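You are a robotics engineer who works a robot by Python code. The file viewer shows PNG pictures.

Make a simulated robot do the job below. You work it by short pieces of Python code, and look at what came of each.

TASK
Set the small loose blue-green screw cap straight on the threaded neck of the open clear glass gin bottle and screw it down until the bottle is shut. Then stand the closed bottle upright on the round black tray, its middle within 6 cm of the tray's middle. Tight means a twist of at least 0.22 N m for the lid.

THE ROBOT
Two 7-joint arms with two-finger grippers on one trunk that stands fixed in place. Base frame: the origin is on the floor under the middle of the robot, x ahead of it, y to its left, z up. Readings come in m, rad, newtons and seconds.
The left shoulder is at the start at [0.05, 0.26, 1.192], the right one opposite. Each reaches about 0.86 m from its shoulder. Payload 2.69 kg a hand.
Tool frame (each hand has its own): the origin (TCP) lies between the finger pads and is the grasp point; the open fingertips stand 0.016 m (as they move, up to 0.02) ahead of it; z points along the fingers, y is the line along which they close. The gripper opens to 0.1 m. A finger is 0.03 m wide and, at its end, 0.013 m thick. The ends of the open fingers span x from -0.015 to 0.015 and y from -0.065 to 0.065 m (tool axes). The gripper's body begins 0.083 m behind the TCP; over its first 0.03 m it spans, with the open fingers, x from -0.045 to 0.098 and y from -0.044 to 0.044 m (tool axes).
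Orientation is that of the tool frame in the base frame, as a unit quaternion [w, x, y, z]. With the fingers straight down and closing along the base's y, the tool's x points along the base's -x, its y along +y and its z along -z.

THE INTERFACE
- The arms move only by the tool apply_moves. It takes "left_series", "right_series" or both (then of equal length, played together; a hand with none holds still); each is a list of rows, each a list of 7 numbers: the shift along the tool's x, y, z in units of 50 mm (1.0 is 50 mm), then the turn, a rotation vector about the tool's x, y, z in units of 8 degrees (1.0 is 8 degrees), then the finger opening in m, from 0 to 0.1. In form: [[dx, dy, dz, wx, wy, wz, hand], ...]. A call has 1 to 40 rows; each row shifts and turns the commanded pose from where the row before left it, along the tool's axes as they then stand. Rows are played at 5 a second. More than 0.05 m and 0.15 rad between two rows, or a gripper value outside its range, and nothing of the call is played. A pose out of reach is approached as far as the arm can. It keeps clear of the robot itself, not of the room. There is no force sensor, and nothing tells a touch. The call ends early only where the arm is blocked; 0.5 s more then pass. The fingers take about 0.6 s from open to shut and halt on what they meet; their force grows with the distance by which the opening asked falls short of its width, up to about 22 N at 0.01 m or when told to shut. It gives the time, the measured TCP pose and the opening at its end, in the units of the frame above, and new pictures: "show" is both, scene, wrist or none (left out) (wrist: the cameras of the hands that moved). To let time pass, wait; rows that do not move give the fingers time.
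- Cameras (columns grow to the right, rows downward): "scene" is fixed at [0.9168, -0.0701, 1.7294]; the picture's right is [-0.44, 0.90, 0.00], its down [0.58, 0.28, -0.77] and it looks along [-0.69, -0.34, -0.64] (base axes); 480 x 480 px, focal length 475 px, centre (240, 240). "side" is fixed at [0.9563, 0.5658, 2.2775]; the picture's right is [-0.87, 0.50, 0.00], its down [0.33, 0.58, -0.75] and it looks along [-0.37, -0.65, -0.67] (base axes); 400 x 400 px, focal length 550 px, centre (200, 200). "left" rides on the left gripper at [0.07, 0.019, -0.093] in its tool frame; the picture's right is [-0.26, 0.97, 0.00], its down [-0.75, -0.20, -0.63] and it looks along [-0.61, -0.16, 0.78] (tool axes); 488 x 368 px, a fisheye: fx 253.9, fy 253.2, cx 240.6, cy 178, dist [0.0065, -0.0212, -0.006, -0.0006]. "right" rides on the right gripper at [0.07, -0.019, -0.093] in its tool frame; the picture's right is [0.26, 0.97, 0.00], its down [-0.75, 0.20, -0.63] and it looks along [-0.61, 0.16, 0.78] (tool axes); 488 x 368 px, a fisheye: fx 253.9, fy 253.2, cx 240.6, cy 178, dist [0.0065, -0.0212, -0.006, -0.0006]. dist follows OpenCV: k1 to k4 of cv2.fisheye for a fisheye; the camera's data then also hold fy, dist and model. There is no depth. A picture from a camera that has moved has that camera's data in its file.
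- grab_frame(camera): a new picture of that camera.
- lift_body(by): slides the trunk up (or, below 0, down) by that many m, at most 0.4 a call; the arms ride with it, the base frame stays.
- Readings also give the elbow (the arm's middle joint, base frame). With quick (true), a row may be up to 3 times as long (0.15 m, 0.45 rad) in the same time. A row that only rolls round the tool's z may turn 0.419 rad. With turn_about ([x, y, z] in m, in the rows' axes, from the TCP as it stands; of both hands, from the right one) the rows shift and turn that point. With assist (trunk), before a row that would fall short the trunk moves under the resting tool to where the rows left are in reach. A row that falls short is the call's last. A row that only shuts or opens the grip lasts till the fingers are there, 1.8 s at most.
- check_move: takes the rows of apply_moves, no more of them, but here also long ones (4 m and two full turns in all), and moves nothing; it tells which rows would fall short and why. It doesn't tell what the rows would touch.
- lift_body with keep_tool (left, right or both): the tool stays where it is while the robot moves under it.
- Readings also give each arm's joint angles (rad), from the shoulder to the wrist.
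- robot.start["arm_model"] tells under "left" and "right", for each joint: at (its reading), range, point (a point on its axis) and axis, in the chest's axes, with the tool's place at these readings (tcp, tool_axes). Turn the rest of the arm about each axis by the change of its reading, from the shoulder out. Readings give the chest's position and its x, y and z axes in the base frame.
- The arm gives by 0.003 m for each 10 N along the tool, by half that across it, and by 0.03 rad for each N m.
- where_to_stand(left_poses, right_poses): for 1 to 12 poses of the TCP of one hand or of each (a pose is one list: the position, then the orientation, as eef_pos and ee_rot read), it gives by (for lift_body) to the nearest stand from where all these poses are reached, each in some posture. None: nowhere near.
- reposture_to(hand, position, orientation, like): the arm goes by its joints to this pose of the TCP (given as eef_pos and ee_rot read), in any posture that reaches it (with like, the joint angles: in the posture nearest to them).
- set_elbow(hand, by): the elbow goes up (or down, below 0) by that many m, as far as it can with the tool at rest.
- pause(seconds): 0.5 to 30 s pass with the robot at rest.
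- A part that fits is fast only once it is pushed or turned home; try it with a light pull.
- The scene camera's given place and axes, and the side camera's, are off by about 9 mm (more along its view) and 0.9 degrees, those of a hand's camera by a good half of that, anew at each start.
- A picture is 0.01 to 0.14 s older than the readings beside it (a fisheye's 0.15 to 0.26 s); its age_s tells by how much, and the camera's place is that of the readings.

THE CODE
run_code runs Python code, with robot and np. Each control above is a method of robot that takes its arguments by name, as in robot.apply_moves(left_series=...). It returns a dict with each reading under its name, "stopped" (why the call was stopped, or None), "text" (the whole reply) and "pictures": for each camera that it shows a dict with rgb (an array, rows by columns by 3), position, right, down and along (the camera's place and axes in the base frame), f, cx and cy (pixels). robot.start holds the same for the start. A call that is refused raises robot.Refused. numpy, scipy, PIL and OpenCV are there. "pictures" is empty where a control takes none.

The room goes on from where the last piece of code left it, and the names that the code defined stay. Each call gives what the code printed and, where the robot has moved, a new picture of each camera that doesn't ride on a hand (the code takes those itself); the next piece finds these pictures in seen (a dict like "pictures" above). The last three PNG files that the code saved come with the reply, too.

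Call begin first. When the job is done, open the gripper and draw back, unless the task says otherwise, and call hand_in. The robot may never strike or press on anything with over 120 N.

Request:
begin()

```text
The code runs in /workdir/runs/start0.
time: 0.0
left_eef_pos: [0.3732, -0.0487, 1.3307]
left_ee_rot: [0.0, -0.001, 1.0, 0.0]
left_finger_gap: 0.1001
left_joint angles: [2.197, -0.03, -1.279, 1.175, 2.1, -2.011, 1.419]
left_elbow: [0.3133, 0.2336, 1.3922]
right_eef_pos: [0.274, -0.3514, 1.3219]
right_ee_rot: [-0.001, -0.001, 1.0, 0.0]
right_finger_gap: 0.0997
right_joint angles: [0.209, 2.255, 0.508, 1.89, -0.637, 1.906, -2.539]
right_elbow: [0.0227, -0.5114, 1.4027]
trunk travel left (down, up): [-0.25, 0.073]
chest position: [0.0009, 0.0, 1.1921]
chest axes: [[1.0, 0.0, 0.0], [0.0, 1.0, 0.0], [0.0, 0.0, 1.0]]
at 0 s; pictures: scene, side
```

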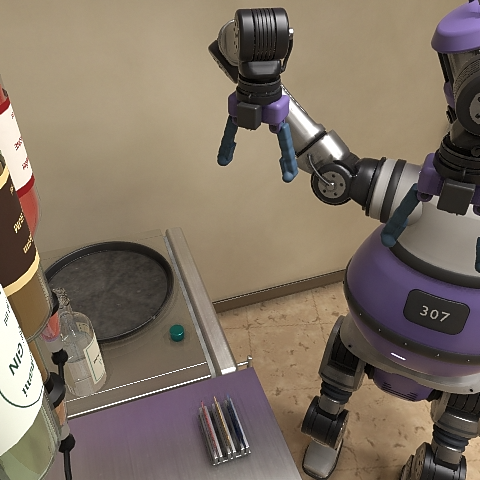

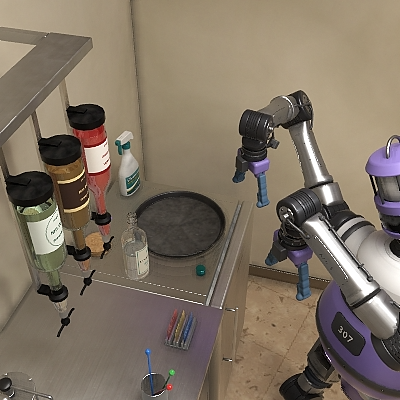

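```python
from PIL import Image
import cv2, json
print(robot.start.keys())
print(robot.start['text'])
print(robot.start['arm_model'])
def save(p,name,scale=2,crop=None):
    im=Image.fromarray(p['rgb'] if isinstance(p,dict) else p)
    if crop: im=im.crop(crop)
    im=im.resize((int(im.width*scale),int(im.height*scale)),Image.LANCZOS); im.save(name)
P0=robot.start['pictures']
for k,v in P0.items(): print(k,{a:b for a,b in v.items() if a!='rgb'})
l=robot.grab_frame(camera='left'); r=robot.grab_frame(camera='right')
print(l.keys()); print(l['text'])
save(l['pictures']['left'],'l.png'); save(r['pictures']['right'],'r.png')
save(P0['side'],'side.png',4,(60,120,280,340))
```

```text
dict_keys(['stopped', 'text', 'time', 'left_eef_pos', 'left_ee_rot', 'left_finger_gap', 'left_joint angles', 'left_elbow', 'right_eef_pos', 'right_ee_rot', 'right_finger_gap', 'right_joint angles', 'right_elbow', 'trunk travel left (down, up)', 'chest position', 'chest axes', 'pictures', 'arm_model'])
time: 0.0
left_eef_pos: [0.3732, -0.0487, 1.3307]
left_ee_rot: [0.0, -0.001, 1.0, 0.0]
left_finger_gap: 0.1001
left_joint angles: [2.197, -0.03, -1.279, 1.175, 2.1, -2.011, 1.419]
left_elbow: [0.3133, 0.2336, 1.3922]
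right_eef_pos: [0.274, -0.3514, 1.3219]
right_ee_rot: [-0.001, -0.001, 1.0, 0.0]
right_finger_gap: 0.0997
right_joint angles: [0.209, 2.255, 0.508, 1.89, -0.637, 1.906, -2.539]
right_elbow: [0.0227, -0.5114, 1.4027]
trunk travel left (down, up): [-0.25, 0.073]
chest position: [0.0009, 0.0, 1.1921]
chest axes: [[1.0, 0.0, 0.0], [0.0, 1.0, 0.0], [0.0, 0.0, 1.0]]
{'left': {'at': [2.19667, -0.0295, -1.27968, 1.17461, 2.09998, -2.0101, 1.41965], 'range': [[-1.15192, 2.96706], [-0.40143, 2.56563], [-2.56563, 2.56563], [0.03491, 2.51327], [-2.86234, 2.86234], [-2.00713, 2.00713], [-3.00197, 3.00197]], 'point': [[0.05, 0.1914, 0.0], [0.05, 0.26, 0.0], [0.1302, 0.2571, 0.058], [0.3135, 0.2311, 0.1976], [0.3439, 0.1464, 0.2502], [0.3736, -0.0483, 0.3428], [0.3736, -0.0483, 0.2878]], 'axis': [[0.0, -1.0, 0.0], [-0.5858, 0.0, 0.8105], [-0.8101, 0.0295, -0.5855], [0.5543, -0.2869, -0.7813], [-0.1364, 0.8947, -0.4253], [-0.9886, -0.1507, 0.0001], [0.0001, 0.0, 1.0]], 'slides': [False, False, False, False, False, False, False], 'tcp': [0.3736, -0.0483, 0.1378], 'tool_axes': [[-1.0, -0.0002, 0.0001], [-0.0002, 1.0, 0.0], [-0.0001, 0.0, -1.0]]}, 'right': {'at': [0.21031, 2.25444, 0.50737, 1.89054, -0.63652, 1.9052, -2.53893], 'range': [[-1.15192, 2.96706], [-0.40143, 2.56563], [-2.56563, 2.56563], [0.03491, 2.51327], [-2.86234, 2.86234], [-2.00713, 2.00713], [-3.00197, 3.00197]], 'point': [[0.05, -0.1914, 0.0], [0.05, -0.26, 0.0], [0.0369, -0.3368, 0.0612], [0.022, -0.5097, 0.2149], [0.1041, -0.4677, 0.2637], [0.2734, -0.3513, 0.3352], [0.2735, -0.3513, 0.2802]], 'axis': [[0.0, -1.0, 0.0], [-0.978, 0.0, -0.2087], [-0.1319, -0.7752, 0.6178], [-0.6166, 0.5521, 0.5613], [0.7783, 0.535, 0.3287], [-0.5664, 0.8241, -0.0002], [0.0005, 0.0001, -1.0]], 'slides': [False, False, False, False, False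, False, False], 'tcp': [0.2736, -0.3513, 0.1302], 'tool_axes': [[-1.0, 0.0005, -0.0005], [0.0005, 1.0, 0.0001], [0.0005, 0.0001, -1.0]]}}
scene {'position': array([ 0.9168, -0.0701,  1.7294]), 'right': array([-0.4363,  0.8998,  0.    ]), 'down': array([ 0.576 ,  0.2793, -0.7682]), 'along': array([-0.6913, -0.3352, -0.6402]), 'f': 475.2, 'cx': 240.0, 'cy': 240.0, 'age_s': 0.051}
right {'position': array([ 0.2027, -0.3704,  1.4143]), 'right': array([-2.573e-01,  9.663e-01,  3.000e-04]), 'down': array([0.7505, 0.1997, 0.6299]), 'along': array([ 0.6087,  0.1624, -0.7766]), 'f': 253.9, 'cx': 240.6, 'cy': 178.0, 'fy': 253.2, 'dist': array([ 0.0065, -0.0212, -0.006 , -0.0006]), 'model': 'fisheye', 'age_s': 0.171}
left {'position': array([ 0.3028, -0.0298,  1.4241]), 'right': array([2.576e-01, 9.662e-01, 1.000e-04]), 'down': array([ 0.7506, -0.2002,  0.6297]), 'along': array([ 0.6084, -0.1621, -0.7768]), 'f': 253.9, 'cx': 240.6, 'cy': 178.0, 'fy': 253.2, 'dist': array([ 0.0065, -0.0212, -0.006 , -0.0006]), 'model': 'fisheye', 'age_s': 0.219}
side {'position': array([0.9563, 0.5658, 2.2775]), 'right': array([-0.8675,  0.4974,  0.    ]), 'down': array([ 0.3317,  0.5786, -0.7451]), 'along': array([-0.3706, -0.6464, -0.6669]), 'f': 549.5, 'cx': 200.0, 'cy': 200.0, 'age_s': 0.074}
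dict_keys(['stopped', 'text', 'taken', 'pictures'])
taken
at 0 s; pictures: l.png, r.png, side.png
```

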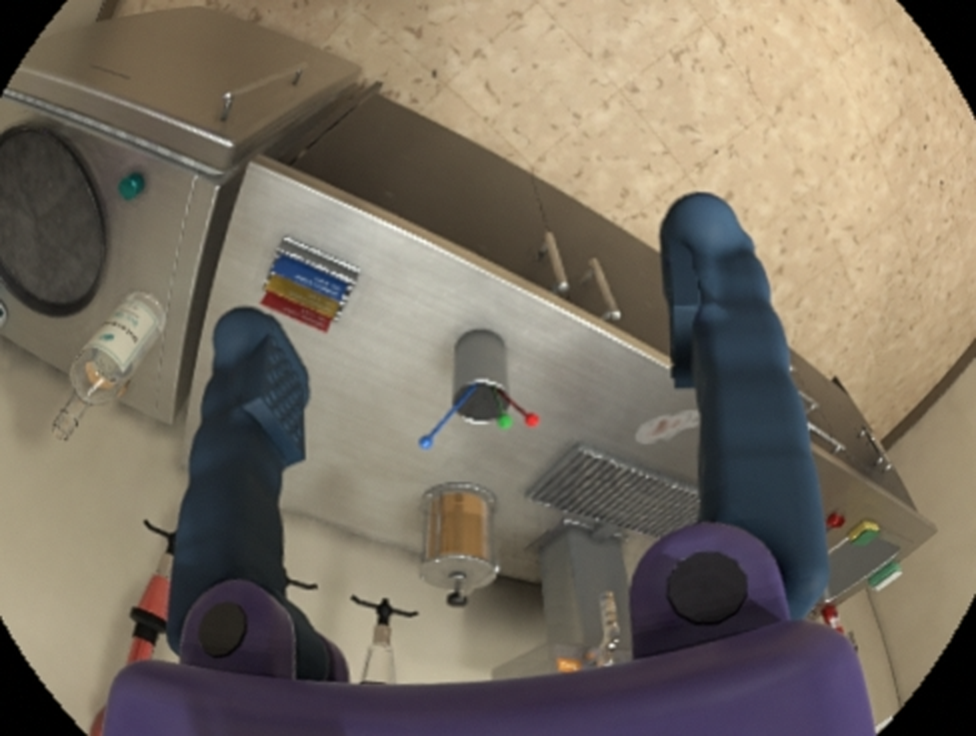

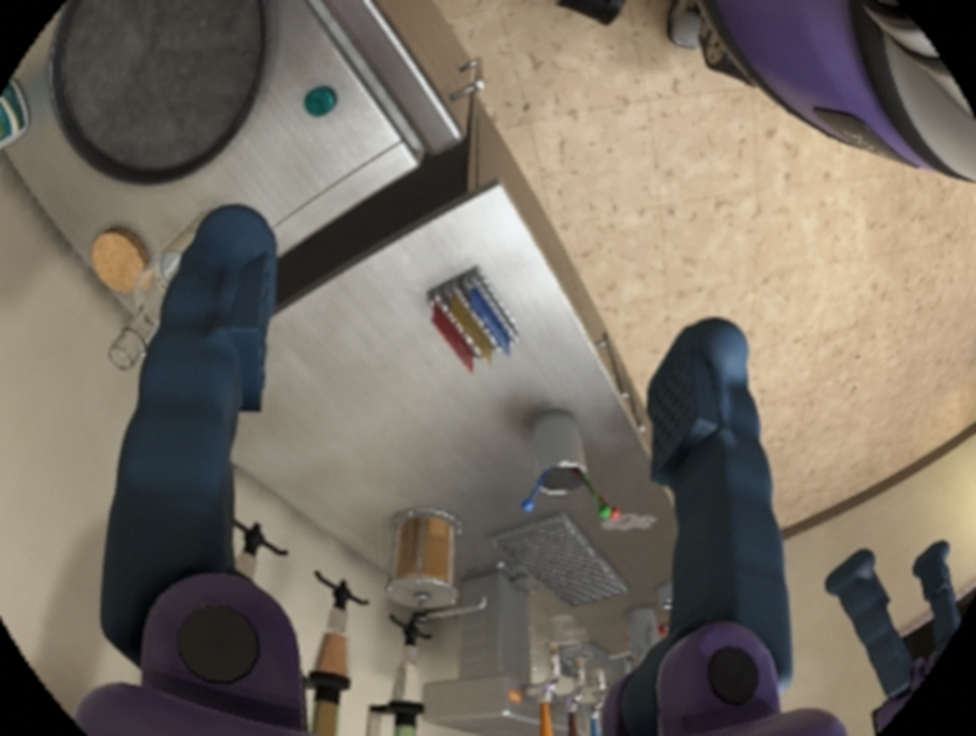

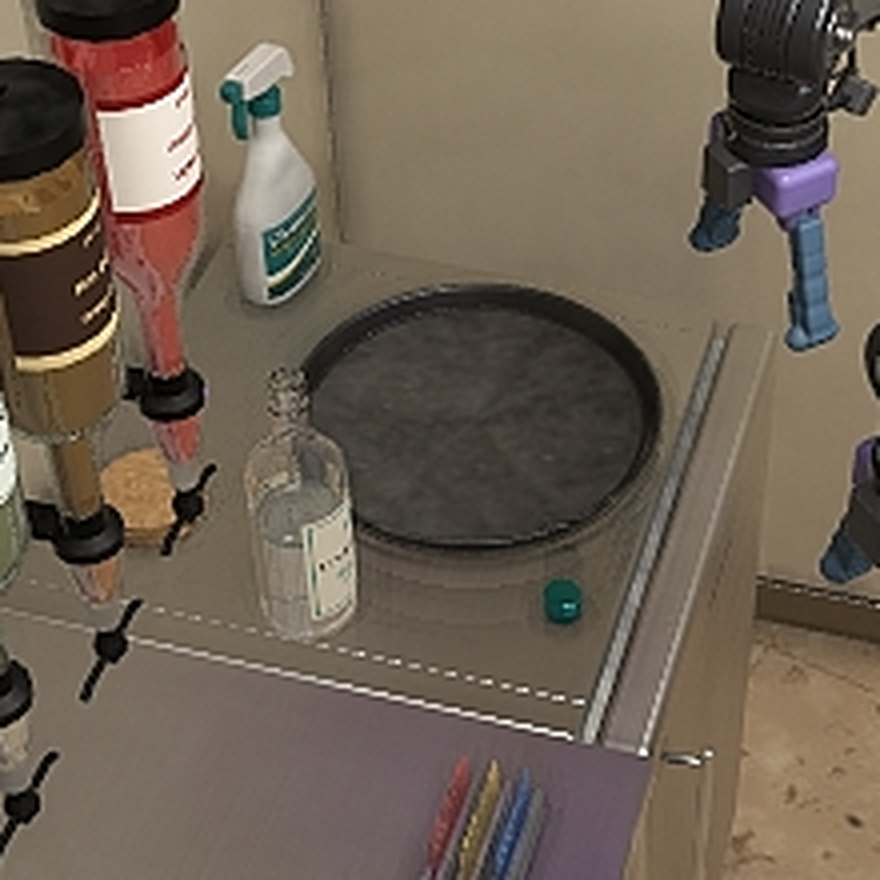

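```python
from scipy.spatial.transform import Rotation as Rot
def ray(c,u,v):
    if c.get('model')=='fisheye':
        K=np.array([[c['f'],0,c['cx']],[0,c['fy'],c['cy']],[0,0,1.]])
        xd=(u-c['cx'])/c['f']; yd=(v-c['cy'])/c['fy']; rd=np.hypot(xd,yd); th=rd; k=c['dist']
        for i in range(20):
            f=th*(1+k[0]*th**2+k[1]*th**4+k[2]*th**6+k[3]*th**8)-rd
            df=1+3*k[0]*th**2+5*k[1]*th**4+7*k[2]*th**6+9*k[3]*th**8
            th-=f/df
        d=np.array([xd/rd*np.sin(th),yd/rd*np.sin(th),np.cos(th)]) if rd>1e-9 else np.array([0,0,1.])
    else:
        d=np.array([(u-c['cx'])/c['f'],(v-c['cy'])/c['f'],1.])
    w=d[0]*np.array(c['right'])+d[1]*np.array(c['down'])+d[2]*np.array(c['along'])
    return np.array(c['position']),w/np.linalg.norm(w)
def proj(c,P):
    P=np.atleast_2d(P)-np.array(c['position'])
    x=P@np.array(c['right']);y=P@np.array(c['down']);z=P@np.array(c['along'])
    if c.get('model')=='fisheye':
        r=np.hypot(x,y); th=np.arctan2(r,z); k=c['dist']
        rd=th*(1+k[0]*th**2+k[1]*th**4+k[2]*th**6+k[3]*th**8)
        return np.c_[c['cx']+c['f']*rd*x/r,c['cy']+c['fy']*rd*y/r]
    return np.c_[c['cx']+c['f']*x/z,c['cy']+c['f']*y/z]
def tri(obs):
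    A=np.zeros((3,3));b=np.zeros(3);R=[]
    for c,u,v in obs:
        o,d=ray(c,u,v); M=np.eye(3)-np.outer(d,d);A+=M;b+=M@o;R.append((o,M))
    p=np.linalg.solve(A,b)
    return p.round(4),[round(float(np.linalg.norm(M@(p-o))),4) for o,M in R]
def onz(c,u,v,z):
    o,d=ray(c,u,v); return (o+d*(z-o[2])/d[2]).round(4)
L0=l['pictures']['left'];R0=r['pictures']['right'];S0=P0['scene'];D0=P0['side']
print('cap',tri([(S0,177,332),(D0,200.7,270.2),(L0,66,93),(R0,160,50.5)]))
print('mouth',tri([(S0,59,292),(D0,132,215),(L0,31.5,215),(R0,62,176)]))
print('tray',tri([(S0,110,290),(D0,180,224)]))
print('optic tips',tri([(D0,107,248),(L0,86,270)]), tri([(D0,88,282),(R0,127,269)]), tri([(D0,65,321),(L0,192,304),(R0,205,314)]))
save(S0,'scene.png',4,(20,220,260,460))
```

```text
cap (array([ 0.3374, -0.5164,  0.8538]), [0.0018, 0.0112, 0.0108, 0.0026])
mouth (array([ 0.522 , -0.6224,  1.1114]), [0.0005, 0.0097, 0.0072, 0.0045])
tray (array([ 0.29  , -0.7464,  0.8438]), [0.0015, 0.0015])
optic tips (array([ 0.6569, -0.4703,  1.1819]), [0.0144, 0.0144]) (array([ 0.742 , -0.4688,  1.1182]), [0.0378, 0.0378]) (array([ 0.8444, -0.2919,  1.1799]), [0.0085, 0.006, 0.0026])
at 0 s; pictures: scene.png
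```

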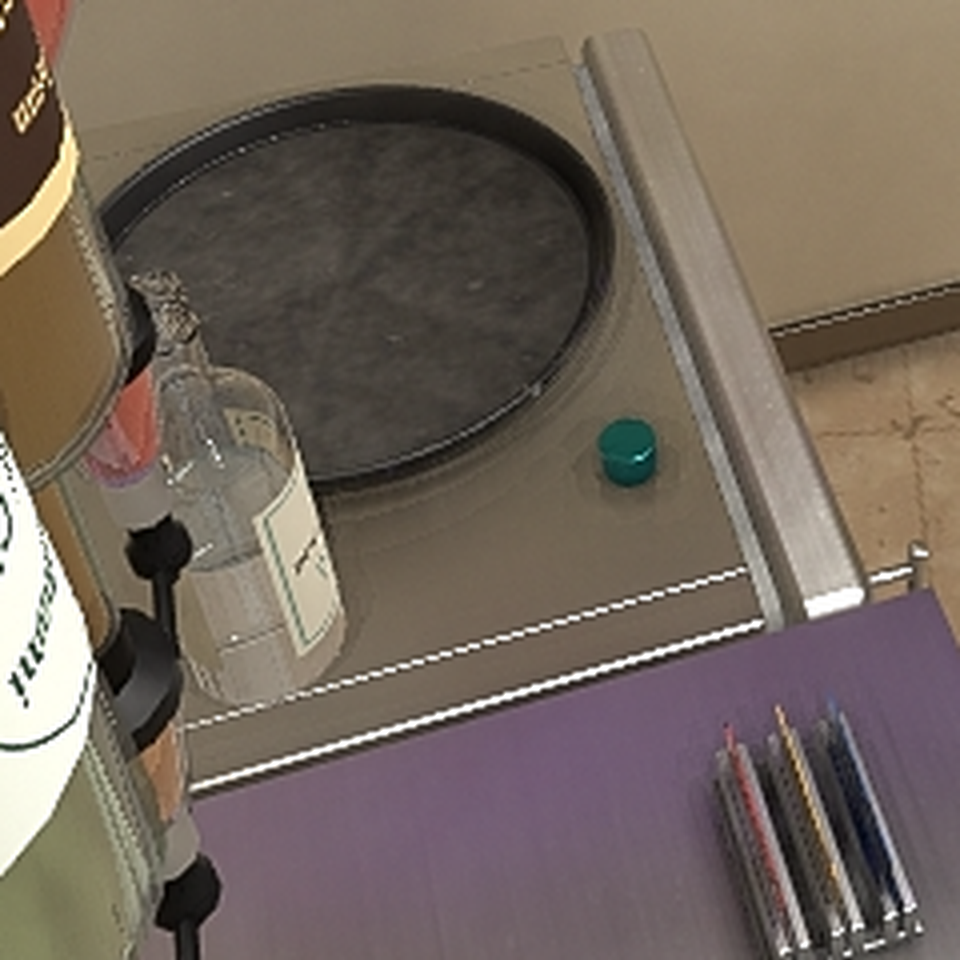

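```python
print('corner',tri([(S0,253.5,367.5),(D0,222.5,309),(L0,130,78.5),(R0,249,92)]))
print('blue stirrer',tri([(D0,148,352),(L0,213,221),(R0,264,252.5)]))
print('green',tri([(D0,172,373),(L0,252.5,210.5),(R0,302.5,256)]))
print('cork',tri([(D0,97,243),(R0,60,130)]))
print('spray top',tri([(D0,125,135),(D0,125,135.1)]) if 0 else onz(D0,131,190,0.84))
def ortho(c,z,xr=(0.0,1.0),yr=(-1.1,0.4),s=600):
    xs=np.arange(xr[1],xr[0],-1/s); ys=np.arange(yr[1],yr[0],-1/s)
    X,Y=np.meshgrid(xs,ys,indexing='ij')
    uv=proj(c,np.c_[X.ravel(),Y.ravel(),np.full(X.size,z)]).reshape(*X.shape,2).astype(np.float32)
    im=cv2.remap(c['rgb'],uv[...,0],uv[...,1],cv2.INTER_CUBIC)
    im=np.ascontiguousarray(im)
    st=0.1 if (xr[1]-xr[0])>0.35 else 0.02
    for x in np.arange(np.ceil(xr[0]/st)*st,xr[1],st):
        i=int(round((xr[1]-x)*s)); cv2.line(im,(0,i),(im.shape[1],i),(255,255,0),1); cv2.putText(im,'%.2f'%x,(2,i-2),0,0.4,(255,0,0),1)
    for y in np.arange(np.ceil(yr[0]/st)*st,yr[1],st):
        j=int(round((yr[1]-y)*s)); cv2.line(im,(j,0),(j,im.shape[0]),(255,255,0),1); cv2.putText(im,'%.2f'%y,(j+2,12),0,0.4,(255,0,0),1)
    return im
save(ortho(D0,0.84),'o1.png',1); save(ortho(L0,0.9),'o2.png',1); save(ortho(R0,0.84),'o3.png',1)
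```

```text
corner (array([ 0.3766, -0.3038,  0.894 ]), [0.0027, 0.0019, 0.0016, 0.0015])
blue stirrer (array([ 0.6824, -0.1842,  1.0655]), [0.0081, 0.0076, 0.0026])
green (array([ 0.6605, -0.0936,  1.0776]), [0.0069, 0.0071, 0.0031])
cork (array([ 0.5985, -0.8076,  0.8532]), [0.0071, 0.0071])
spray top [ 0.3673 -1.017   0.84  ]
at 0 s; pictures: o1.png, o2.png, o3.png
```

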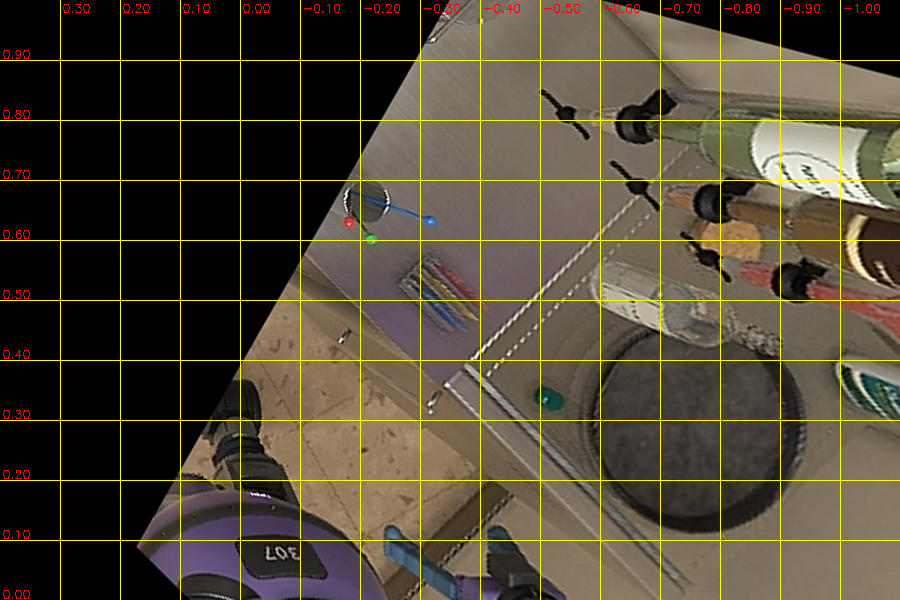

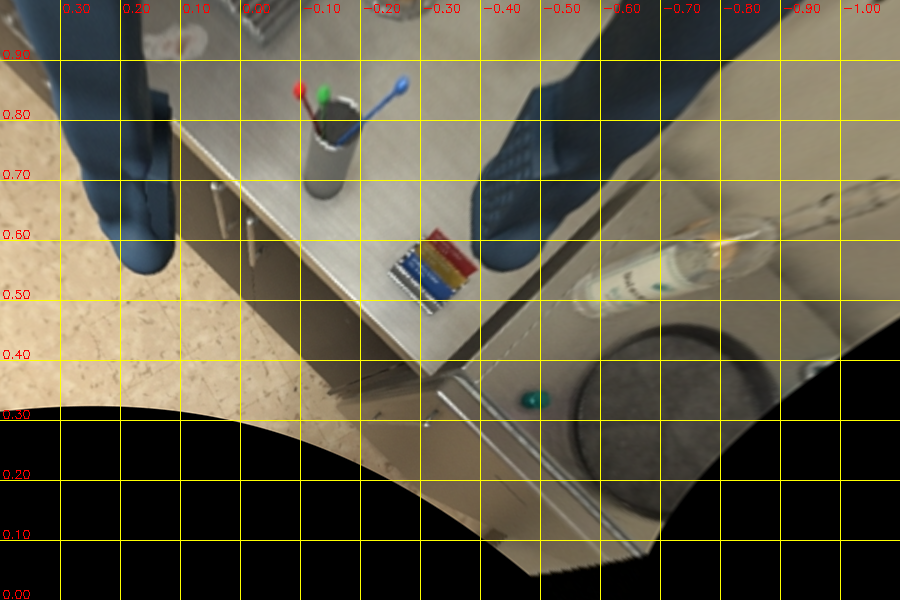

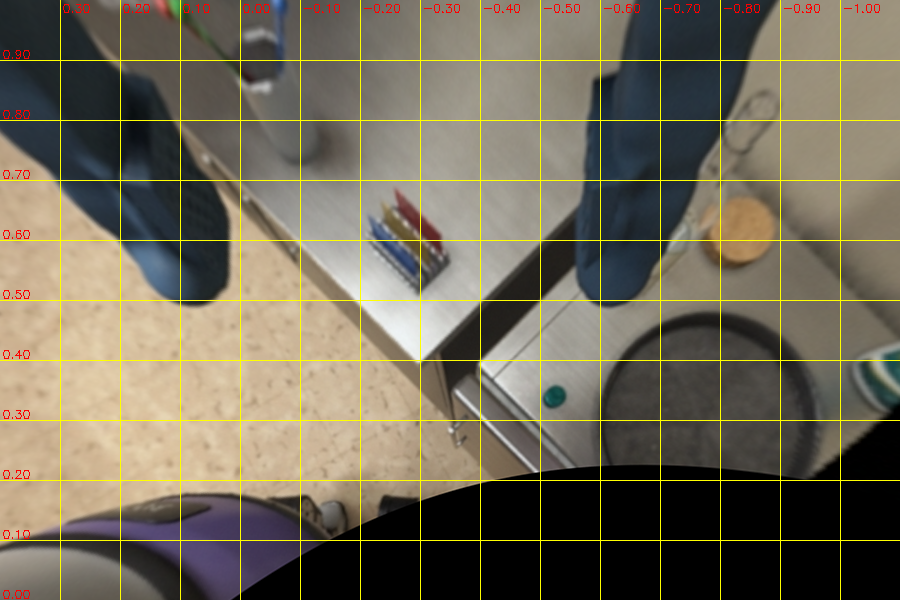

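```python
print('wall base',onz(S0,222,312,0),onz(S0,340,279,0),onz(D0,250,274,0),onz(D0,320,288,0))
print('optics',tri([(D0,107,248),(R0,127,269),(S0,60,358)]), tri([(D0,88,282),(R0,170,297),(S0,67,443)]))
ST=dict(robot.start)
def q2R(q): return Rot.from_quat([q[1],q[2],q[3],q[0]]).as_matrix()
def R2q(R):
    q=Rot.from_matrix(R).as_quat(); return [float(q[3]),float(q[0]),float(q[1]),float(q[2])]
def upd(res):
    for k,v in res.items():
        if k not in('pictures',): ST[k]=v
    return res
def pose(h): return np.array(ST[h+'_eef_pos'],float),q2R(ST[h+'_ee_rot'])
def Rdown(yaw):  # yaw 0: tool x = -X
    return Rot.from_euler('z',yaw,degrees=True).as_matrix()@np.diag([-1.,1,-1])
def Rside(head,pitch=0,camup=True):
    h=np.radians(head);p=np.radians(pitch)
    z=np.array([np.cos(h)*np.cos(p),np.sin(h)*np.cos(p),-np.sin(p)])
    y=np.array([np.sin(h),-np.cos(h),0.])*(1 if camup else -1)
    return np.c_[np.cross(y,z),y,z]
print(Rside(0))
GR={'left':0.1,'right':0.1}
def rows_between(p0,R0_,p1,R1,g,step=0.03,astep=0.12,n=None,ease=False):
    rv=Rot.from_matrix(R0_.T@R1).as_rotvec()
    if n is None: n=max(1,int(np.ceil(max(np.linalg.norm(p1-p0)/step,np.linalg.norm(rv)/astep)*(1.5 if ease else 1))))
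    rows=[];pp=p0;RR=R0_
    for i in range(1,n+1):
        s=i/n
        if ease: s=3*s*s-2*s**3
        p=p0+(p1-p0)*s; R=R0_@Rot.from_rotvec(rv*s).as_matrix()
        d=RR.T@(p-pp)/0.05; w=Rot.from_matrix(RR.T@R).as_rotvec()/np.radians(8)
        rows.append([*map(float,d),*map(float,w),float(g)]); pp=p;RR=R
    return rows
def status(h):
    p,R=pose(h)
    print(h,'t=%.1f'%ST['time'],'p',p.round(4),'x',R[:,0].round(3),'z',R[:,2].round(3),'gap',ST[h+'_finger_gap'],'q',ST[h+'_joint angles'],'elb',ST[h+'_elbow'],'chest',ST['chest position'],'stopped',ST['stopped'])
def play(h,rows,show='none',**kw):
    for i in range(0,len(rows),40):
        res=upd(robot.apply_moves(**{h+'_series':rows[i:i+40]},show=show,**kw))
        if res['stopped']: print('STOP',res['text']); break
    GR[h]=rows[-1][6]
    return res
def plan(h,wps,g=None,**kw):
    p,R=pose(h); rows=[]
    g=GR[h] if g is None else g
    for p1,R1 in wps:
        p1=p if p1 is None else np.array(p1,float); R1=R if R1 is None else R1
        rows+=rows_between(p,R,p1,R1,g,**kw); p,R=p1,R1
    return rows
def go(h,p1=None,R1=None,g=None,**kw):
    res=play(h,plan(h,[(p1,R1)],g,**kw)); status(h); return res
def chk(h,wps):
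    rows=plan(h,wps,n=1)
    r=robot.check_move(**{h+'_series':rows}); print(r['text']); return r
def grab(c):
    return robot.grab_frame(camera=c)['pictures'][c]
def PP(p,R): return list(map(float,p))+R2q(R)
for nm,kw in [('pick',dict(right_poses=[PP([0.52,-0.62,0.98],Rside(-37))])),
  ('place',dict(right_poses=[PP([0.575,-0.19,1.04],Rside(-30))])),
  ('hold+screw',dict(left_poses=[PP([0.575,-0.19,1.02],Rside(-45))]*4,right_poses=[PP([0.575,-0.19,1.17],Rdown(a)) for a in (0,90,180,-90)])),
  ('cap',dict(right_poses=[PP([0.337,-0.516,0.857],Rdown(-45))])),
  ('tray',dict(right_poses=[PP([0.29,-0.746,0.98],Rside(-63))]))]:
    print(nm,robot.where_to_stand(**kw)['text'])
```

```text
wall base [-0.4261 -0.8175  0.    ] [-0.8928 -0.3724  0.    ] [-0.2455 -0.9873  0.    ] [-0.5121 -0.7236  0.    ]
optics (array([ 0.6628, -0.4715,  1.177 ]), [0.011, 0.0095, 0.0016]) (array([ 0.754 , -0.3794,  1.1795]), [0.0093, 0.0098, 0.0006])
[[ 0.  0.  1.]
 [ 0. -1.  0.]
 [ 1.  0. -0.]]
pick by: 0.0
place by: 0.0
hold+screw by: 0.0
cap by: 0.0
tray by: 0.0
at 0 s; pictures: scene, side
```

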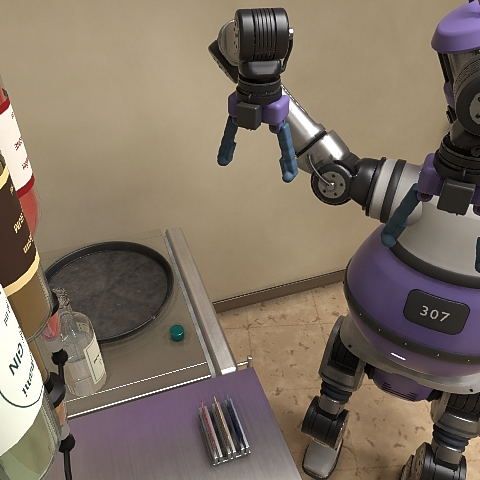

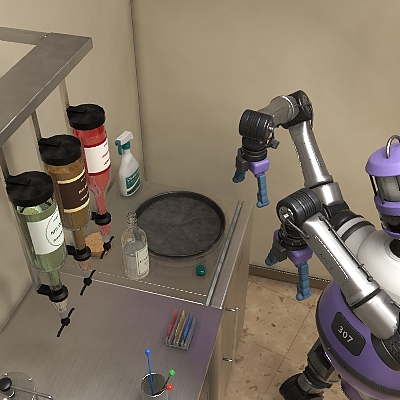

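```python
AM=robot.start['arm_model']
def fk(h,q,chest=None):
    m=AM[h]; chest=np.array(ST['chest position']) if chest is None else np.array(chest)
    R=np.eye(3);t=np.zeros(3);pts=[]
    for i in range(7):
        a=np.array(m['axis'][i]);a=a/np.linalg.norm(a);p=np.array(m['point'][i])
        pts.append(R@p+t+chest)
        Ri=Rot.from_rotvec(a*(q[i]-m['at'][i])).as_matrix()
        t=R@(p-Ri@p)+t;R=R@Ri
    return R@np.array(m['tcp'])+t+chest,R@np.array(m['tool_axes']).T,np.array(pts)
from scipy.optimize import least_squares
def iks(h,p,R,n=30,seed=0,chest=None,q0=None):
    rg=np.array(AM[h]['range']);rs=np.random.RandomState(seed);out=[]
    for k in range(n):
        s=rs.uniform(rg[:,0],rg[:,1]) if q0 is None else np.clip(np.array(q0)+rs.randn(7)*0.3*(k>0),rg[:,0]+.01,rg[:,1]-.01)
        def f(q):
            pp,RR,_=fk(h,q,chest); return np.r_[(pp-p)*3,Rot.from_matrix(RR.T@R).as_rotvec(),0.003*(q-s)]
        o=least_squares(f,s,bounds=(rg[:,0],rg[:,1]),max_nfev=40)
        if np.linalg.norm(o.fun[:6])<0.003:
            out.append((o.x.round(2),fk(h,o.x,chest)[2][3].round(2),round(float(np.min(np.minimum(o.x-rg[:,0],rg[:,1]-o.x))),2)))
    return sorted(out,key=lambda a:-a[2])
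chk('right',[([0.33,-0.50,1.12],Rdown(-35))])
```

```text
every row is in reach
at 0 s; pictures: scene, side
```

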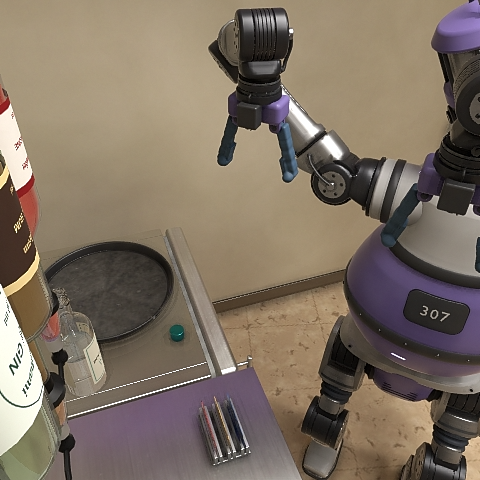

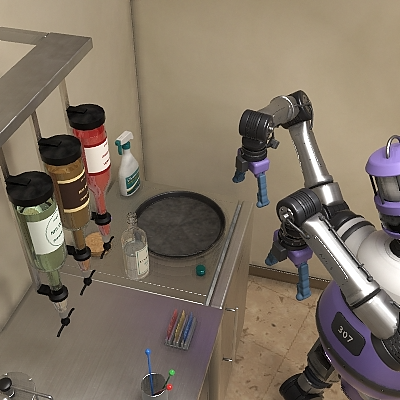

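```python
go('right',[0.33,-0.50,1.12],Rdown(-35))
R1=grab('right'); save(R1,'r.png')
```

```text
right t=2.3 p [ 0.3316 -0.4984  1.1225] x [-0.816  0.578  0.   ] z [ 0.  0. -1.] gap 0.0997 q [0.438, 1.932, -0.257, 1.974, -1.19, 1.623, -2.238] elb [0.019, -0.5676, 1.3018] chest [0.0009, 0.0, 1.1926] stopped None
at 2 s; pictures: scene, side, r.png
```

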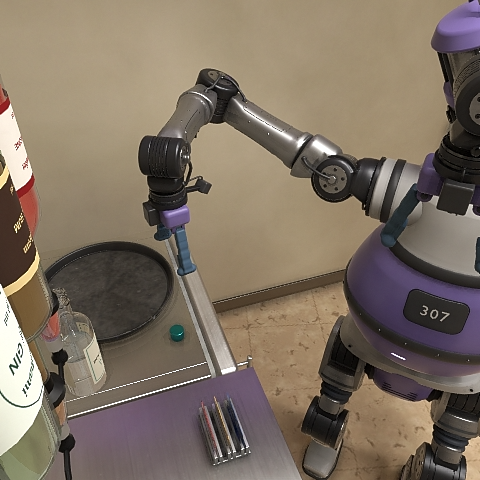

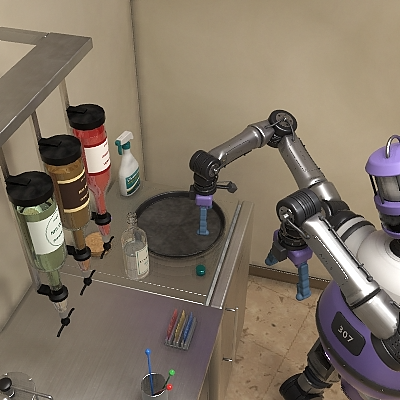

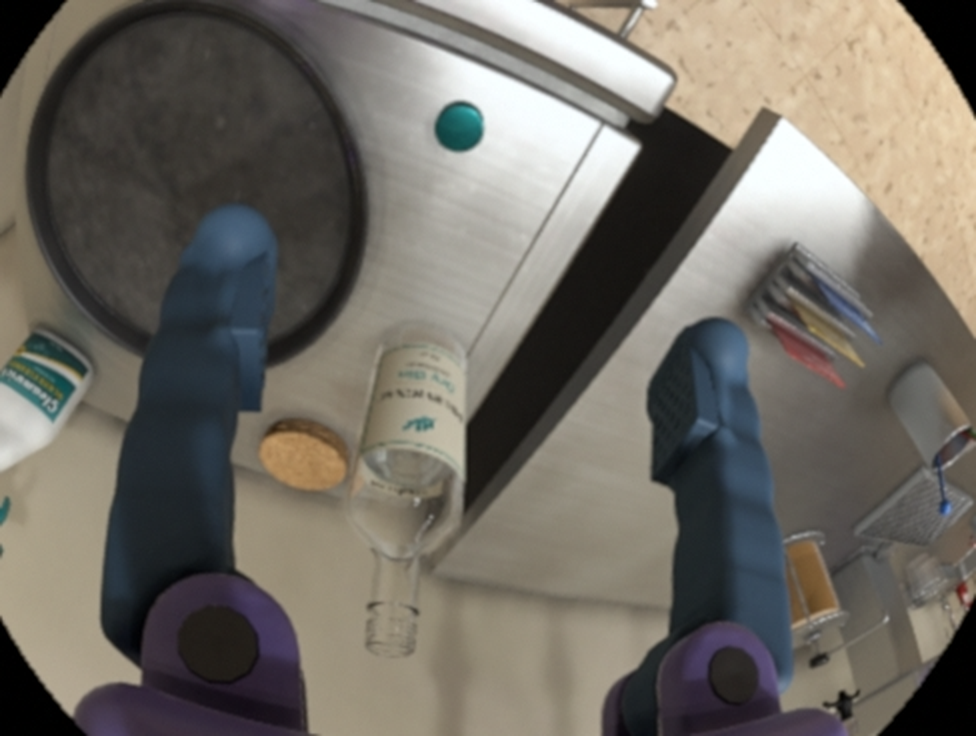

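```python
def snap(h):
    upd(robot.pause(seconds=0.5))
    c=grab(h); p,R=pose(h); c['tp']=p;c['tR']=R; return c
V=[]
V.append(snap('right'))
def Rt(yaw,tilt): # tilt fingers forward (away from camera side) 
    return Rdown(yaw)@Rot.from_euler('y',-tilt,degrees=True).as_matrix()
print(Rt(0,20)[:,2])
for p,R in [([0.33,-0.50,1.00],Rt(-35,0)),([0.30,-0.58,1.02],Rt(-5,0)),([0.30,-0.60,1.15],Rt(5,10)),([0.36,-0.50,1.22],Rt(-35,15)),([0.42,-0.40,1.18],Rt(-70,10)),([0.40,-0.42,1.06],Rt(-70,0))]:
    go('right',p,R); V.append(snap('right'))
save(np.vstack([np.hstack([V[i]['rgb'] for i in (1,2,3)]),np.hstack([V[i]['rgb'] for i in (4,5,6)])]),'m.png',1)
```

```text
[ 0.34202014  0.         -0.93969262]
right t=4.3 p [ 0.3284 -0.5004  1.0001] x [-0.817  0.576 -0.001] z [-0.001 -0.002 -1.   ] gap 0.0997 q [0.443, 1.878, -0.599, 2.065, -1.388, 1.321, -2.211] elb [0.0247, -0.5772, 1.2769] chest [0.0009, 0.0, 1.1926] stopped None
right t=6.6 p [ 0.3    -0.5821  1.0194] x [-0.997  0.08   0.002] z [-0.002  0.006 -1.   ] gap 0.0997 q [0.932, 1.911, -1.011, 1.904, -1.391, 1.459, -3.021] elb [-0.0192, -0.5772, 1.2525] chest [0.0011, 0.0002, 1.1918] stopped None
right t=8.1 p [ 0.2994 -0.5813  1.0359] x [-0.998  0.066 -0.022] z [ 0.022 -0.003 -1.   ] gap 0.0997 q [1.747, 1.841, -1.539, 1.908, -1.553, 1.754, -3.007] elb [-0.0161, -0.5829, 1.1761] chest [-0.0002, -0.0009, 1.1869] stopped None
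right t=11.1 p [ 0.347  -0.5199  1.1758] x [-0.873  0.445 -0.197] z [ 0.17 -0.1  -0.98] gap 0.0997 q [1.836, 1.592, -1.227, 1.939, -1.511, 2.012, -2.34] elb [0.0575, -0.5894, 1.2031] chest [0.0017, 0.0001, 1.1923] stopped None
right t=13.6 p [ 0.4215 -0.3989  1.1795] x [-0.332  0.926 -0.179] z [ 0.062 -0.168 -0.984] gap 0.0997 q [2.103, 1.164, -1.625, 1.866, -1.41, 1.984, -1.227] elb [0.1785, -0.5551, 1.2639] chest [-0.0008, 0.0001, 1.1911] stopped None
right t=15.5 p [ 0.3989 -0.4192  1.0591] x [-0.341  0.94   0.001] z [ 0.001  0.002 -1.   ] gap 0.0997 q [1.874, 1.389, -1.679, 1.979, -1.443, 1.723, -1.321] elb [0.1226, -0.5811, 1.2146] chest [-0.0009, 0.0, 1.1911] stopped None
at 16 s; pictures: scene, side, m.png
```

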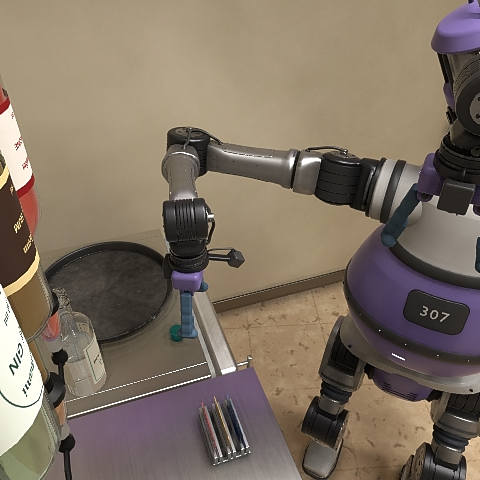

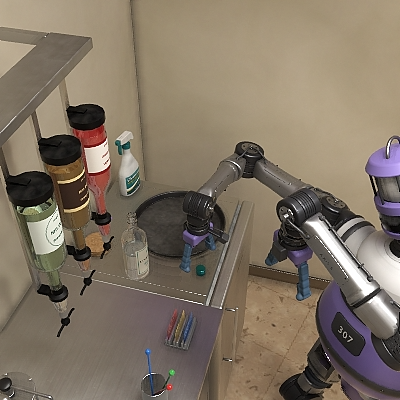

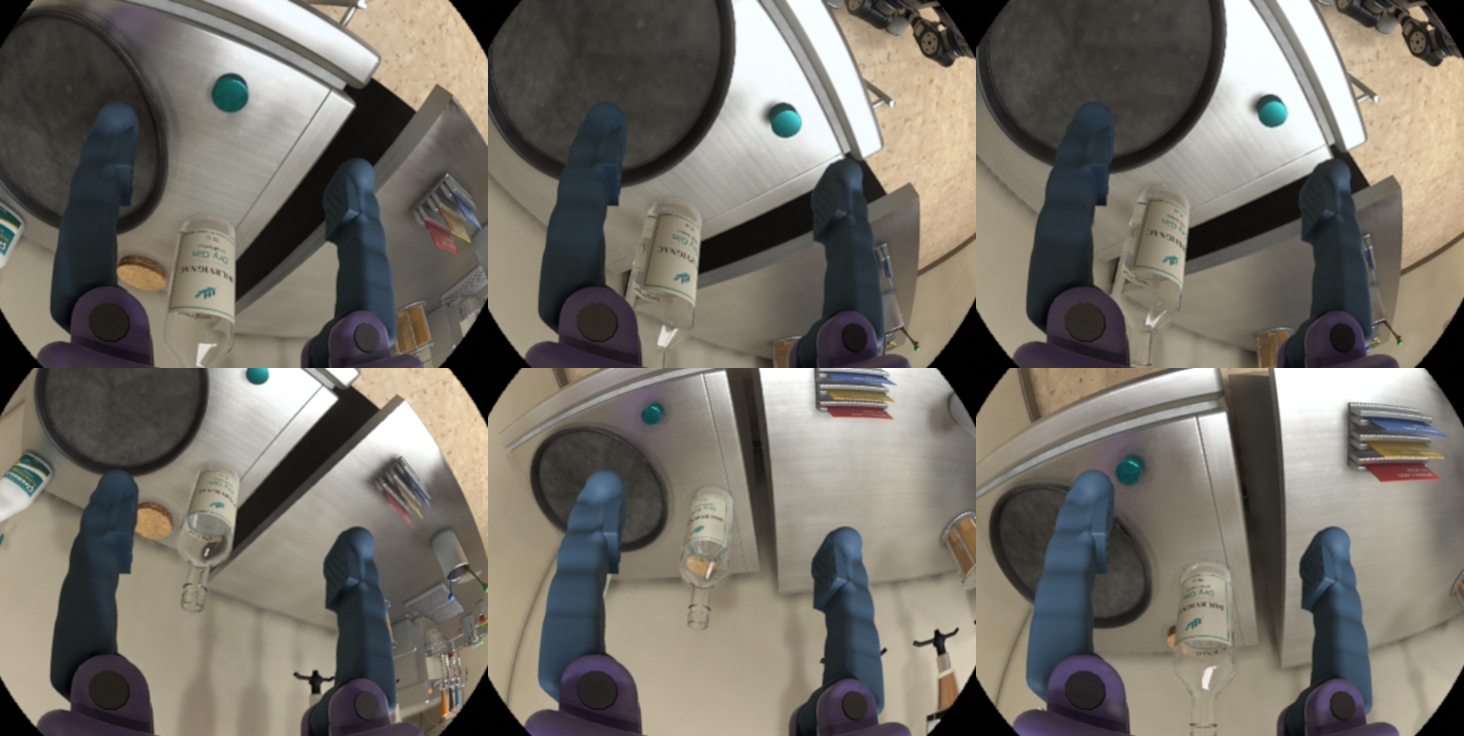

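```python
def play(h,rows,show='none',**kw):
    for i in range(0,len(rows),40):
        res=upd(robot.apply_moves(**{h+'_series':rows[i:i+40]},show=show,**kw))
        extra=[ln for ln in res['text'].split('\n') if not ln.startswith(('time','left_','right_','trunk travel','chest'))]
        if extra: print('MSG',extra)
        if res['stopped'] or 'short' in res['text']: print('STOP',res['stopped']); break
    GR[h]=rows[-1][6]
    return res
def camtool(c):
    Rc=np.c_[c['right'],c['down'],c['along']]
    return c['tR'].T@(np.array(c['position'])-c['tp']), c['tR'].T@Rc
for c in V: 
    t,Rr=camtool(c); print(t.round(4),Rot.from_matrix(Rr).as_rotvec().round(4))
def virt(c,target,f=500,size=(500,500),up=(0,0,1)):
    o=np.array(c['position']); a=np.array(target)-o; a/=np.linalg.norm(a)
    r=np.cross(a,np.array(up,float)); r/=np.linalg.norm(r); d=np.cross(a,r)
    W,H=size; u,v=np.meshgrid(np.arange(W)-W/2,np.arange(H)-H/2)
    D=u[...,None]/f*r+v[...,None]/f*d+a
    uv=proj(c,o+D.reshape(-1,3)).reshape(H,W,2).astype(np.float32)
    im=cv2.remap(c['rgb'],uv[...,0],uv[...,1],cv2.INTER_CUBIC)
    return dict(rgb=im,position=o,right=r,down=d,along=a,f=f,cx=W/2,cy=H/2)
save(np.hstack([virt(V[i],[0.52,-0.62,0.99],f=750,size=(350,750))['rgb'] for i in (0,4,5,6)]),'m.png',1)
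```

```text
[ 0.0708 -0.0184 -0.0917] [-0.5789 -0.4476  1.2558]
[ 0.0688 -0.0185 -0.093 ] [-0.578  -0.4468  1.2576]
[ 0.0696 -0.0187 -0.0917] [-0.5815 -0.4479  1.2562]
[ 0.0683 -0.0201 -0.0925] [-0.5786 -0.4421  1.2535]
[ 0.0698 -0.0187 -0.092 ] [-0.5793 -0.4454  1.2563]
[ 0.0715 -0.0197 -0.0918] [-0.5796 -0.4436  1.2536]
[ 0.0693 -0.0193 -0.0912] [-0.5798 -0.4459  1.2591]
at 16 s; pictures: m.png
```

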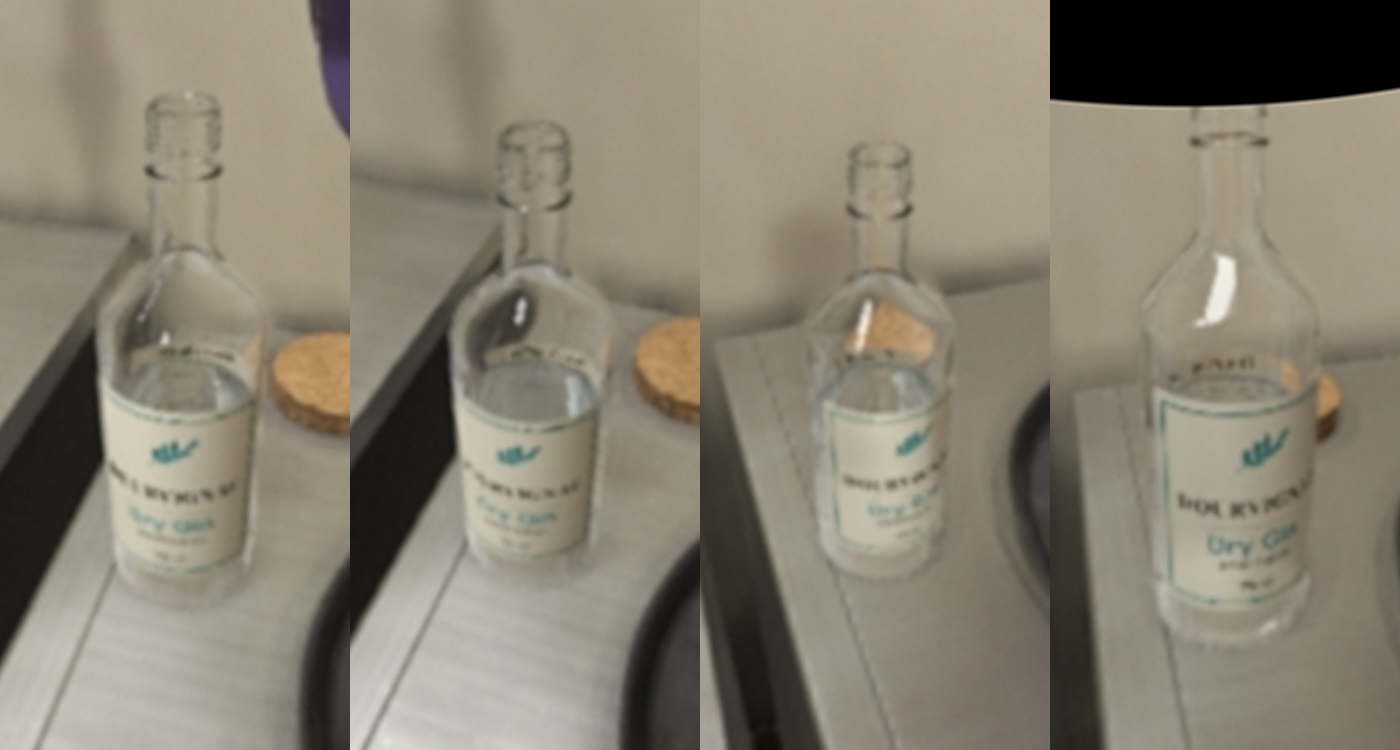

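```python
sift=cv2.SIFT_create(contrastThreshold=0.01)
allr=np.stack([c['rgb'] for c in V]).astype(float)
mask=np.full((368,488),255,np.uint8)
cv2.fillPoly(mask,[np.array([[120,95],[145,110],[142,210],[128,280],[158,310],[160,368],[30,368],[45,300],[60,190],[85,115]]),np.array([[355,152],[382,165],[390,250],[402,330],[430,368],[295,368],[300,330],[330,300],[328,250],[317,200],[328,170]])],0)
yy,xx=np.mgrid[:368,:488]; mask[np.hypot(xx-240.6,yy-178)>250]=0
def feats(c):
    g=cv2.cvtColor(c['rgb'],cv2.COLOR_RGB2GRAY); g=cv2.resize(g,None,fx=2,fy=2,interpolation=cv2.INTER_CUBIC)
    k,d=sift.detectAndCompute(g,cv2.resize(mask,None,fx=2,fy=2,interpolation=cv2.INTER_NEAREST))
    return (np.array([a.pt for a in k])+0.5)/2-0.5-0.125,d
def rays(c,uv): return np.array([ray(c,u,v)[1] for u,v in uv])
def matches(VV):
    F=[feats(c) for c in VV]; M=[]
    bf=cv2.BFMatcher()
    for i in range(len(VV)):
        for j in range(i+1,len(VV)):
            mm=[a for a,b in bf.knnMatch(F[i][1],F[j][1],k=2) if a.distance<0.72*b.distance]
            if not mm: continue
            ui=F[i][0][[a.queryIdx for a in mm]];uj=F[j][0][[a.trainIdx for a in mm]]
            di=rays(VV[i],ui);dj=rays(VV[j],uj); b=np.array(VV[j]['position'])-np.array(VV[i]['position'])
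            if np.linalg.norm(b)<0.03: continue
            n=np.cross(b,di); n/=np.linalg.norm(n,axis=1)[:,None]
            e=(n*dj).sum(1); ok=np.abs(e)<0.025
            if ok.sum(): M.append((i,j,ui[ok],uj[ok])); 
    return M
M=matches(V); print([(i,j,len(a)) for i,j,a,b in M])
def corr(c,x):
    Rc=np.c_[c['right'],c['down'],c['along']]
    d=dict(c); d['position']=np.array(c['position'])+Rc@x[:3]; Rn=Rc@Rot.from_rotvec(x[3:6]).as_matrix()
    d['right'],d['down'],d['along']=Rn.T; return d
I0=dict(V[0]); I0.update(position=np.zeros(3),right=np.eye(3)[0],down=np.eye(3)[1],along=np.eye(3)[2])
def calib(VV,M,off=0.0):
    MM=[(i,j,rays(I0,a+off),rays(I0,b+off)) for i,j,a,b in M]
    def res(x):
        C=[corr(c,x) for c in VV]; out=[]
        for i,j,a,b in MM:
            di=a@np.array([C[i]['right'],C[i]['down'],C[i]['along']]);dj=b@np.array([C[j]['right'],C[j]['down'],C[j]['along']])
            t=C[j]['position']-C[i]['position'];t=t/np.linalg.norm(t)
            ni=np.cross(t,di);nj=np.cross(t,dj)
            out.append((ni*dj).sum(1)/np.sqrt((ni**2).sum(1)+(nj**2).sum(1))*254)
        return np.r_[np.concatenate(out),x[:3]/0.004*0.4,x[3:]/0.008*0.4]
    o=least_squares(res,np.zeros(6),loss='cauchy',f_scale=0.5,x_scale=0.01)
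    cov=np.linalg.inv(o.jac.T@o.jac)*0.16
    print('x',o.x.round(4),'sd',np.sqrt(np.diag(cov)).round(4),'med0',np.median(abs(res(np.zeros(6)))).round(3),'med',np.median(abs(o.fun)).round(3))
    return o.x
XR=calib(V,M)
```

```text
[(0, 1, 146), (0, 2, 41), (0, 3, 49), (0, 4, 224), (0, 5, 15), (0, 6, 13), (1, 2, 47), (1, 3, 37), (1, 4, 69), (1, 5, 3), (1, 6, 16), (2, 4, 15), (2, 5, 2), (2, 6, 4), (3, 4, 21), (3, 5, 2), (3, 6, 4), (4, 5, 9), (4, 6, 12), (5, 6, 36)]
x [-0.0001 -0.0037  0.0066 -0.0051  0.005  -0.0037] sd [0.0006 0.0009 0.0008 0.0012 0.0013 0.0011] med0 0.303 med 0.221
at 16 s; pictures: none, as the robot has not moved
```

```python
ANG=np.linspace(0,2*np.pi,24,endpoint=False); DIRS=np.c_[np.cos(ANG),np.sin(ANG)]
def tealmask(c,near,rad=30,up=4):
    im=cv2.resize(c['rgb'],None,fx=up,fy=up,interpolation=cv2.INTER_CUBIC).astype(float)
    u,v=near; yy,xx=np.mgrid[:im.shape[0],:im.shape[1]]
    reg=np.hypot((xx+.5)/up-.5-u,(yy+.5)/up-.5-v)<rad
    s=(im[...,1]-im[...,0])/(im[...,1]+im[...,0]+20)
    m=((s>0.16)&reg).astype(np.uint8)
    n,lab,st,ce=cv2.connectedComponentsWithStats(m); k=1+np.argmax(st[1:,4])
    ys,xs=np.nonzero(lab==k); return np.c_[(xs+.5)/up-.5,(ys+.5)/up-.5]
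def circ(c0,r,n=72,R=np.eye(3)):
    a=np.linspace(0,2*np.pi,n,endpoint=False); return np.array(c0)+np.c_[r*np.cos(a),r*np.sin(a),0*a]@R.T
SUP=[]
for i in (0,1,2,3,5,6):
    c=corr(V[i],XR); pts=tealmask(c,proj(c,[0.337,-0.516,0.85])[0]); SUP.append((i,(pts@DIRS.T).max(0)))
def rescap(p,X):
    out=[]
    for i,s in SUP:
        c=corr(V[i],X); uv=proj(c,np.r_[circ(p[:3],p[3]),circ([p[0],p[1],p[2]-p[4]],p[3])])
        out.append((uv@DIRS.T).max(0)-s)
    return np.concatenate(out)
for X in (np.zeros(6),XR):
    o=least_squares(lambda p:rescap(p,X),[0.337,-0.516,0.86,0.015,0.02],x_scale=0.01); print(o.x.round(4),o.fun.reshape(6,-1).std(1).round(2))
o=least_squares(lambda p:np.r_[rescap(p[:5],p[5:])*0.3,(p[5:]-XR)/0.002*0.4],np.r_[o.x,XR],x_scale=0.01); print(o.x.round(4),(o.fun[:144]/0.3).reshape(6,-1).std(1).round(2))
W=[virt(V[i],[0.52,-0.62,0.99],f=750,size=(350,750)) for i in (0,4,5,6)]
def recor(i,w,u,v,X):
    o,d=ray(w,u,v); uv=proj(V[i],o+d)[0]; return (corr(V[i],X),uv[0],uv[1])
for X in (np.zeros(6),XR,o.x[5:]):
    print('mouth',tri([recor(0,W[0],183,102,X),recor(4,W[1],184,136,X),recor(5,W[2],180,152,X)]))
    print('ring',tri([recor(0,W[0],183,166,X),recor(4,W[1],185,195,X),recor(5,W[2],180,207,X),recor(6,W[3],179,137,X)]))
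    print('logo',tri([recor(0,W[0],172,453,X),recor(4,W[1],165,456,X),recor(5,W[2],215,440,X),recor(6,W[3],212,449,X)]))
```

```text
[ 0.334  -0.5131  0.8747  0.0154  0.0172] [0.65 0.76 1.18 0.73 1.54 1.27]
[ 0.3358 -0.513   0.8706  0.0153  0.0167] [0.42 0.5  0.74 0.59 0.36 0.78]
[ 3.363e-01 -5.125e-01  8.711e-01  1.530e-02  1.670e-02  4.000e-04
 -3.500e-03  6.700e-03 -5.900e-03  5.200e-03 -3.400e-03] [0.4  0.49 0.71 0.66 0.29 0.64]
mouth (array([ 0.5186, -0.6228,  1.1211]), [0.0018, 0.001, 0.0009])
ring (array([ 0.5189, -0.6231,  1.0948]), [0.002, 0.0015, 0.0021, 0.0014])
logo (array([ 0.4861, -0.5983,  0.9733]), [0.0014, 0.0007, 0.0013, 0.0013])
mouth (array([ 0.5205, -0.6216,  1.1161]), [0.0009, 0.0009, 0.0002])
ring (array([ 0.521 , -0.622 ,  1.0898]), [0.0014, 0.001, 0.0011, 0.0007])
logo (array([ 0.4882, -0.5974,  0.9693]), [0.0004, 0.0004, 0.0013, 0.0013])
mouth (array([ 0.521 , -0.6211,  1.1165]), [0.0009, 0.0009, 0.0002])
ring (array([ 0.5214, -0.6215,  1.0902]), [0.0013, 0.0011, 0.0009, 0.0006])
logo (array([ 0.4887, -0.5968,  0.9699]), [0.0003, 0.0005, 0.0013, 0.0012])
at 16 s; pictures: none, as the robot has not moved
```

```python
XR=o.x[5:].copy()
def draw(w,curves,col=(255,0,0)):
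    im=np.ascontiguousarray(w['rgb'].copy())
    for P in curves:
        for u,v in proj(w,P): 
            if 0<=u<im.shape[1]-1 and 0<=v<im.shape[0]-1: cv2.circle(im,(int(round(u)),int(round(v))),1,col,-1)
    return im
B=np.array([0.521,-0.6213])
cur=[circ([*B,z],r,24) for z,r in [(0.85,0.038),(0.90,0.038),(0.96,0.038),(1.02,0.038),(1.09,0.015),(1.116,0.013)]]
save(np.hstack([draw(virt(corr(V[i],XR),[0.52,-0.62,0.98],f=800,size=(330,800)),cur) for i in (0,1,2,5,6)]),'m.png',1)
save(ortho(corr(V[0],XR),0.87,(0.05,0.55),(-1.0,-0.45),1500),'o1.png',1)
save(ortho(corr(V[5],XR),0.90,(0.35,0.85),(-0.5,0.0),1500),'o2.png',1)
```

```text
at 16 s; pictures: m.png, o1.png, o2.png
```

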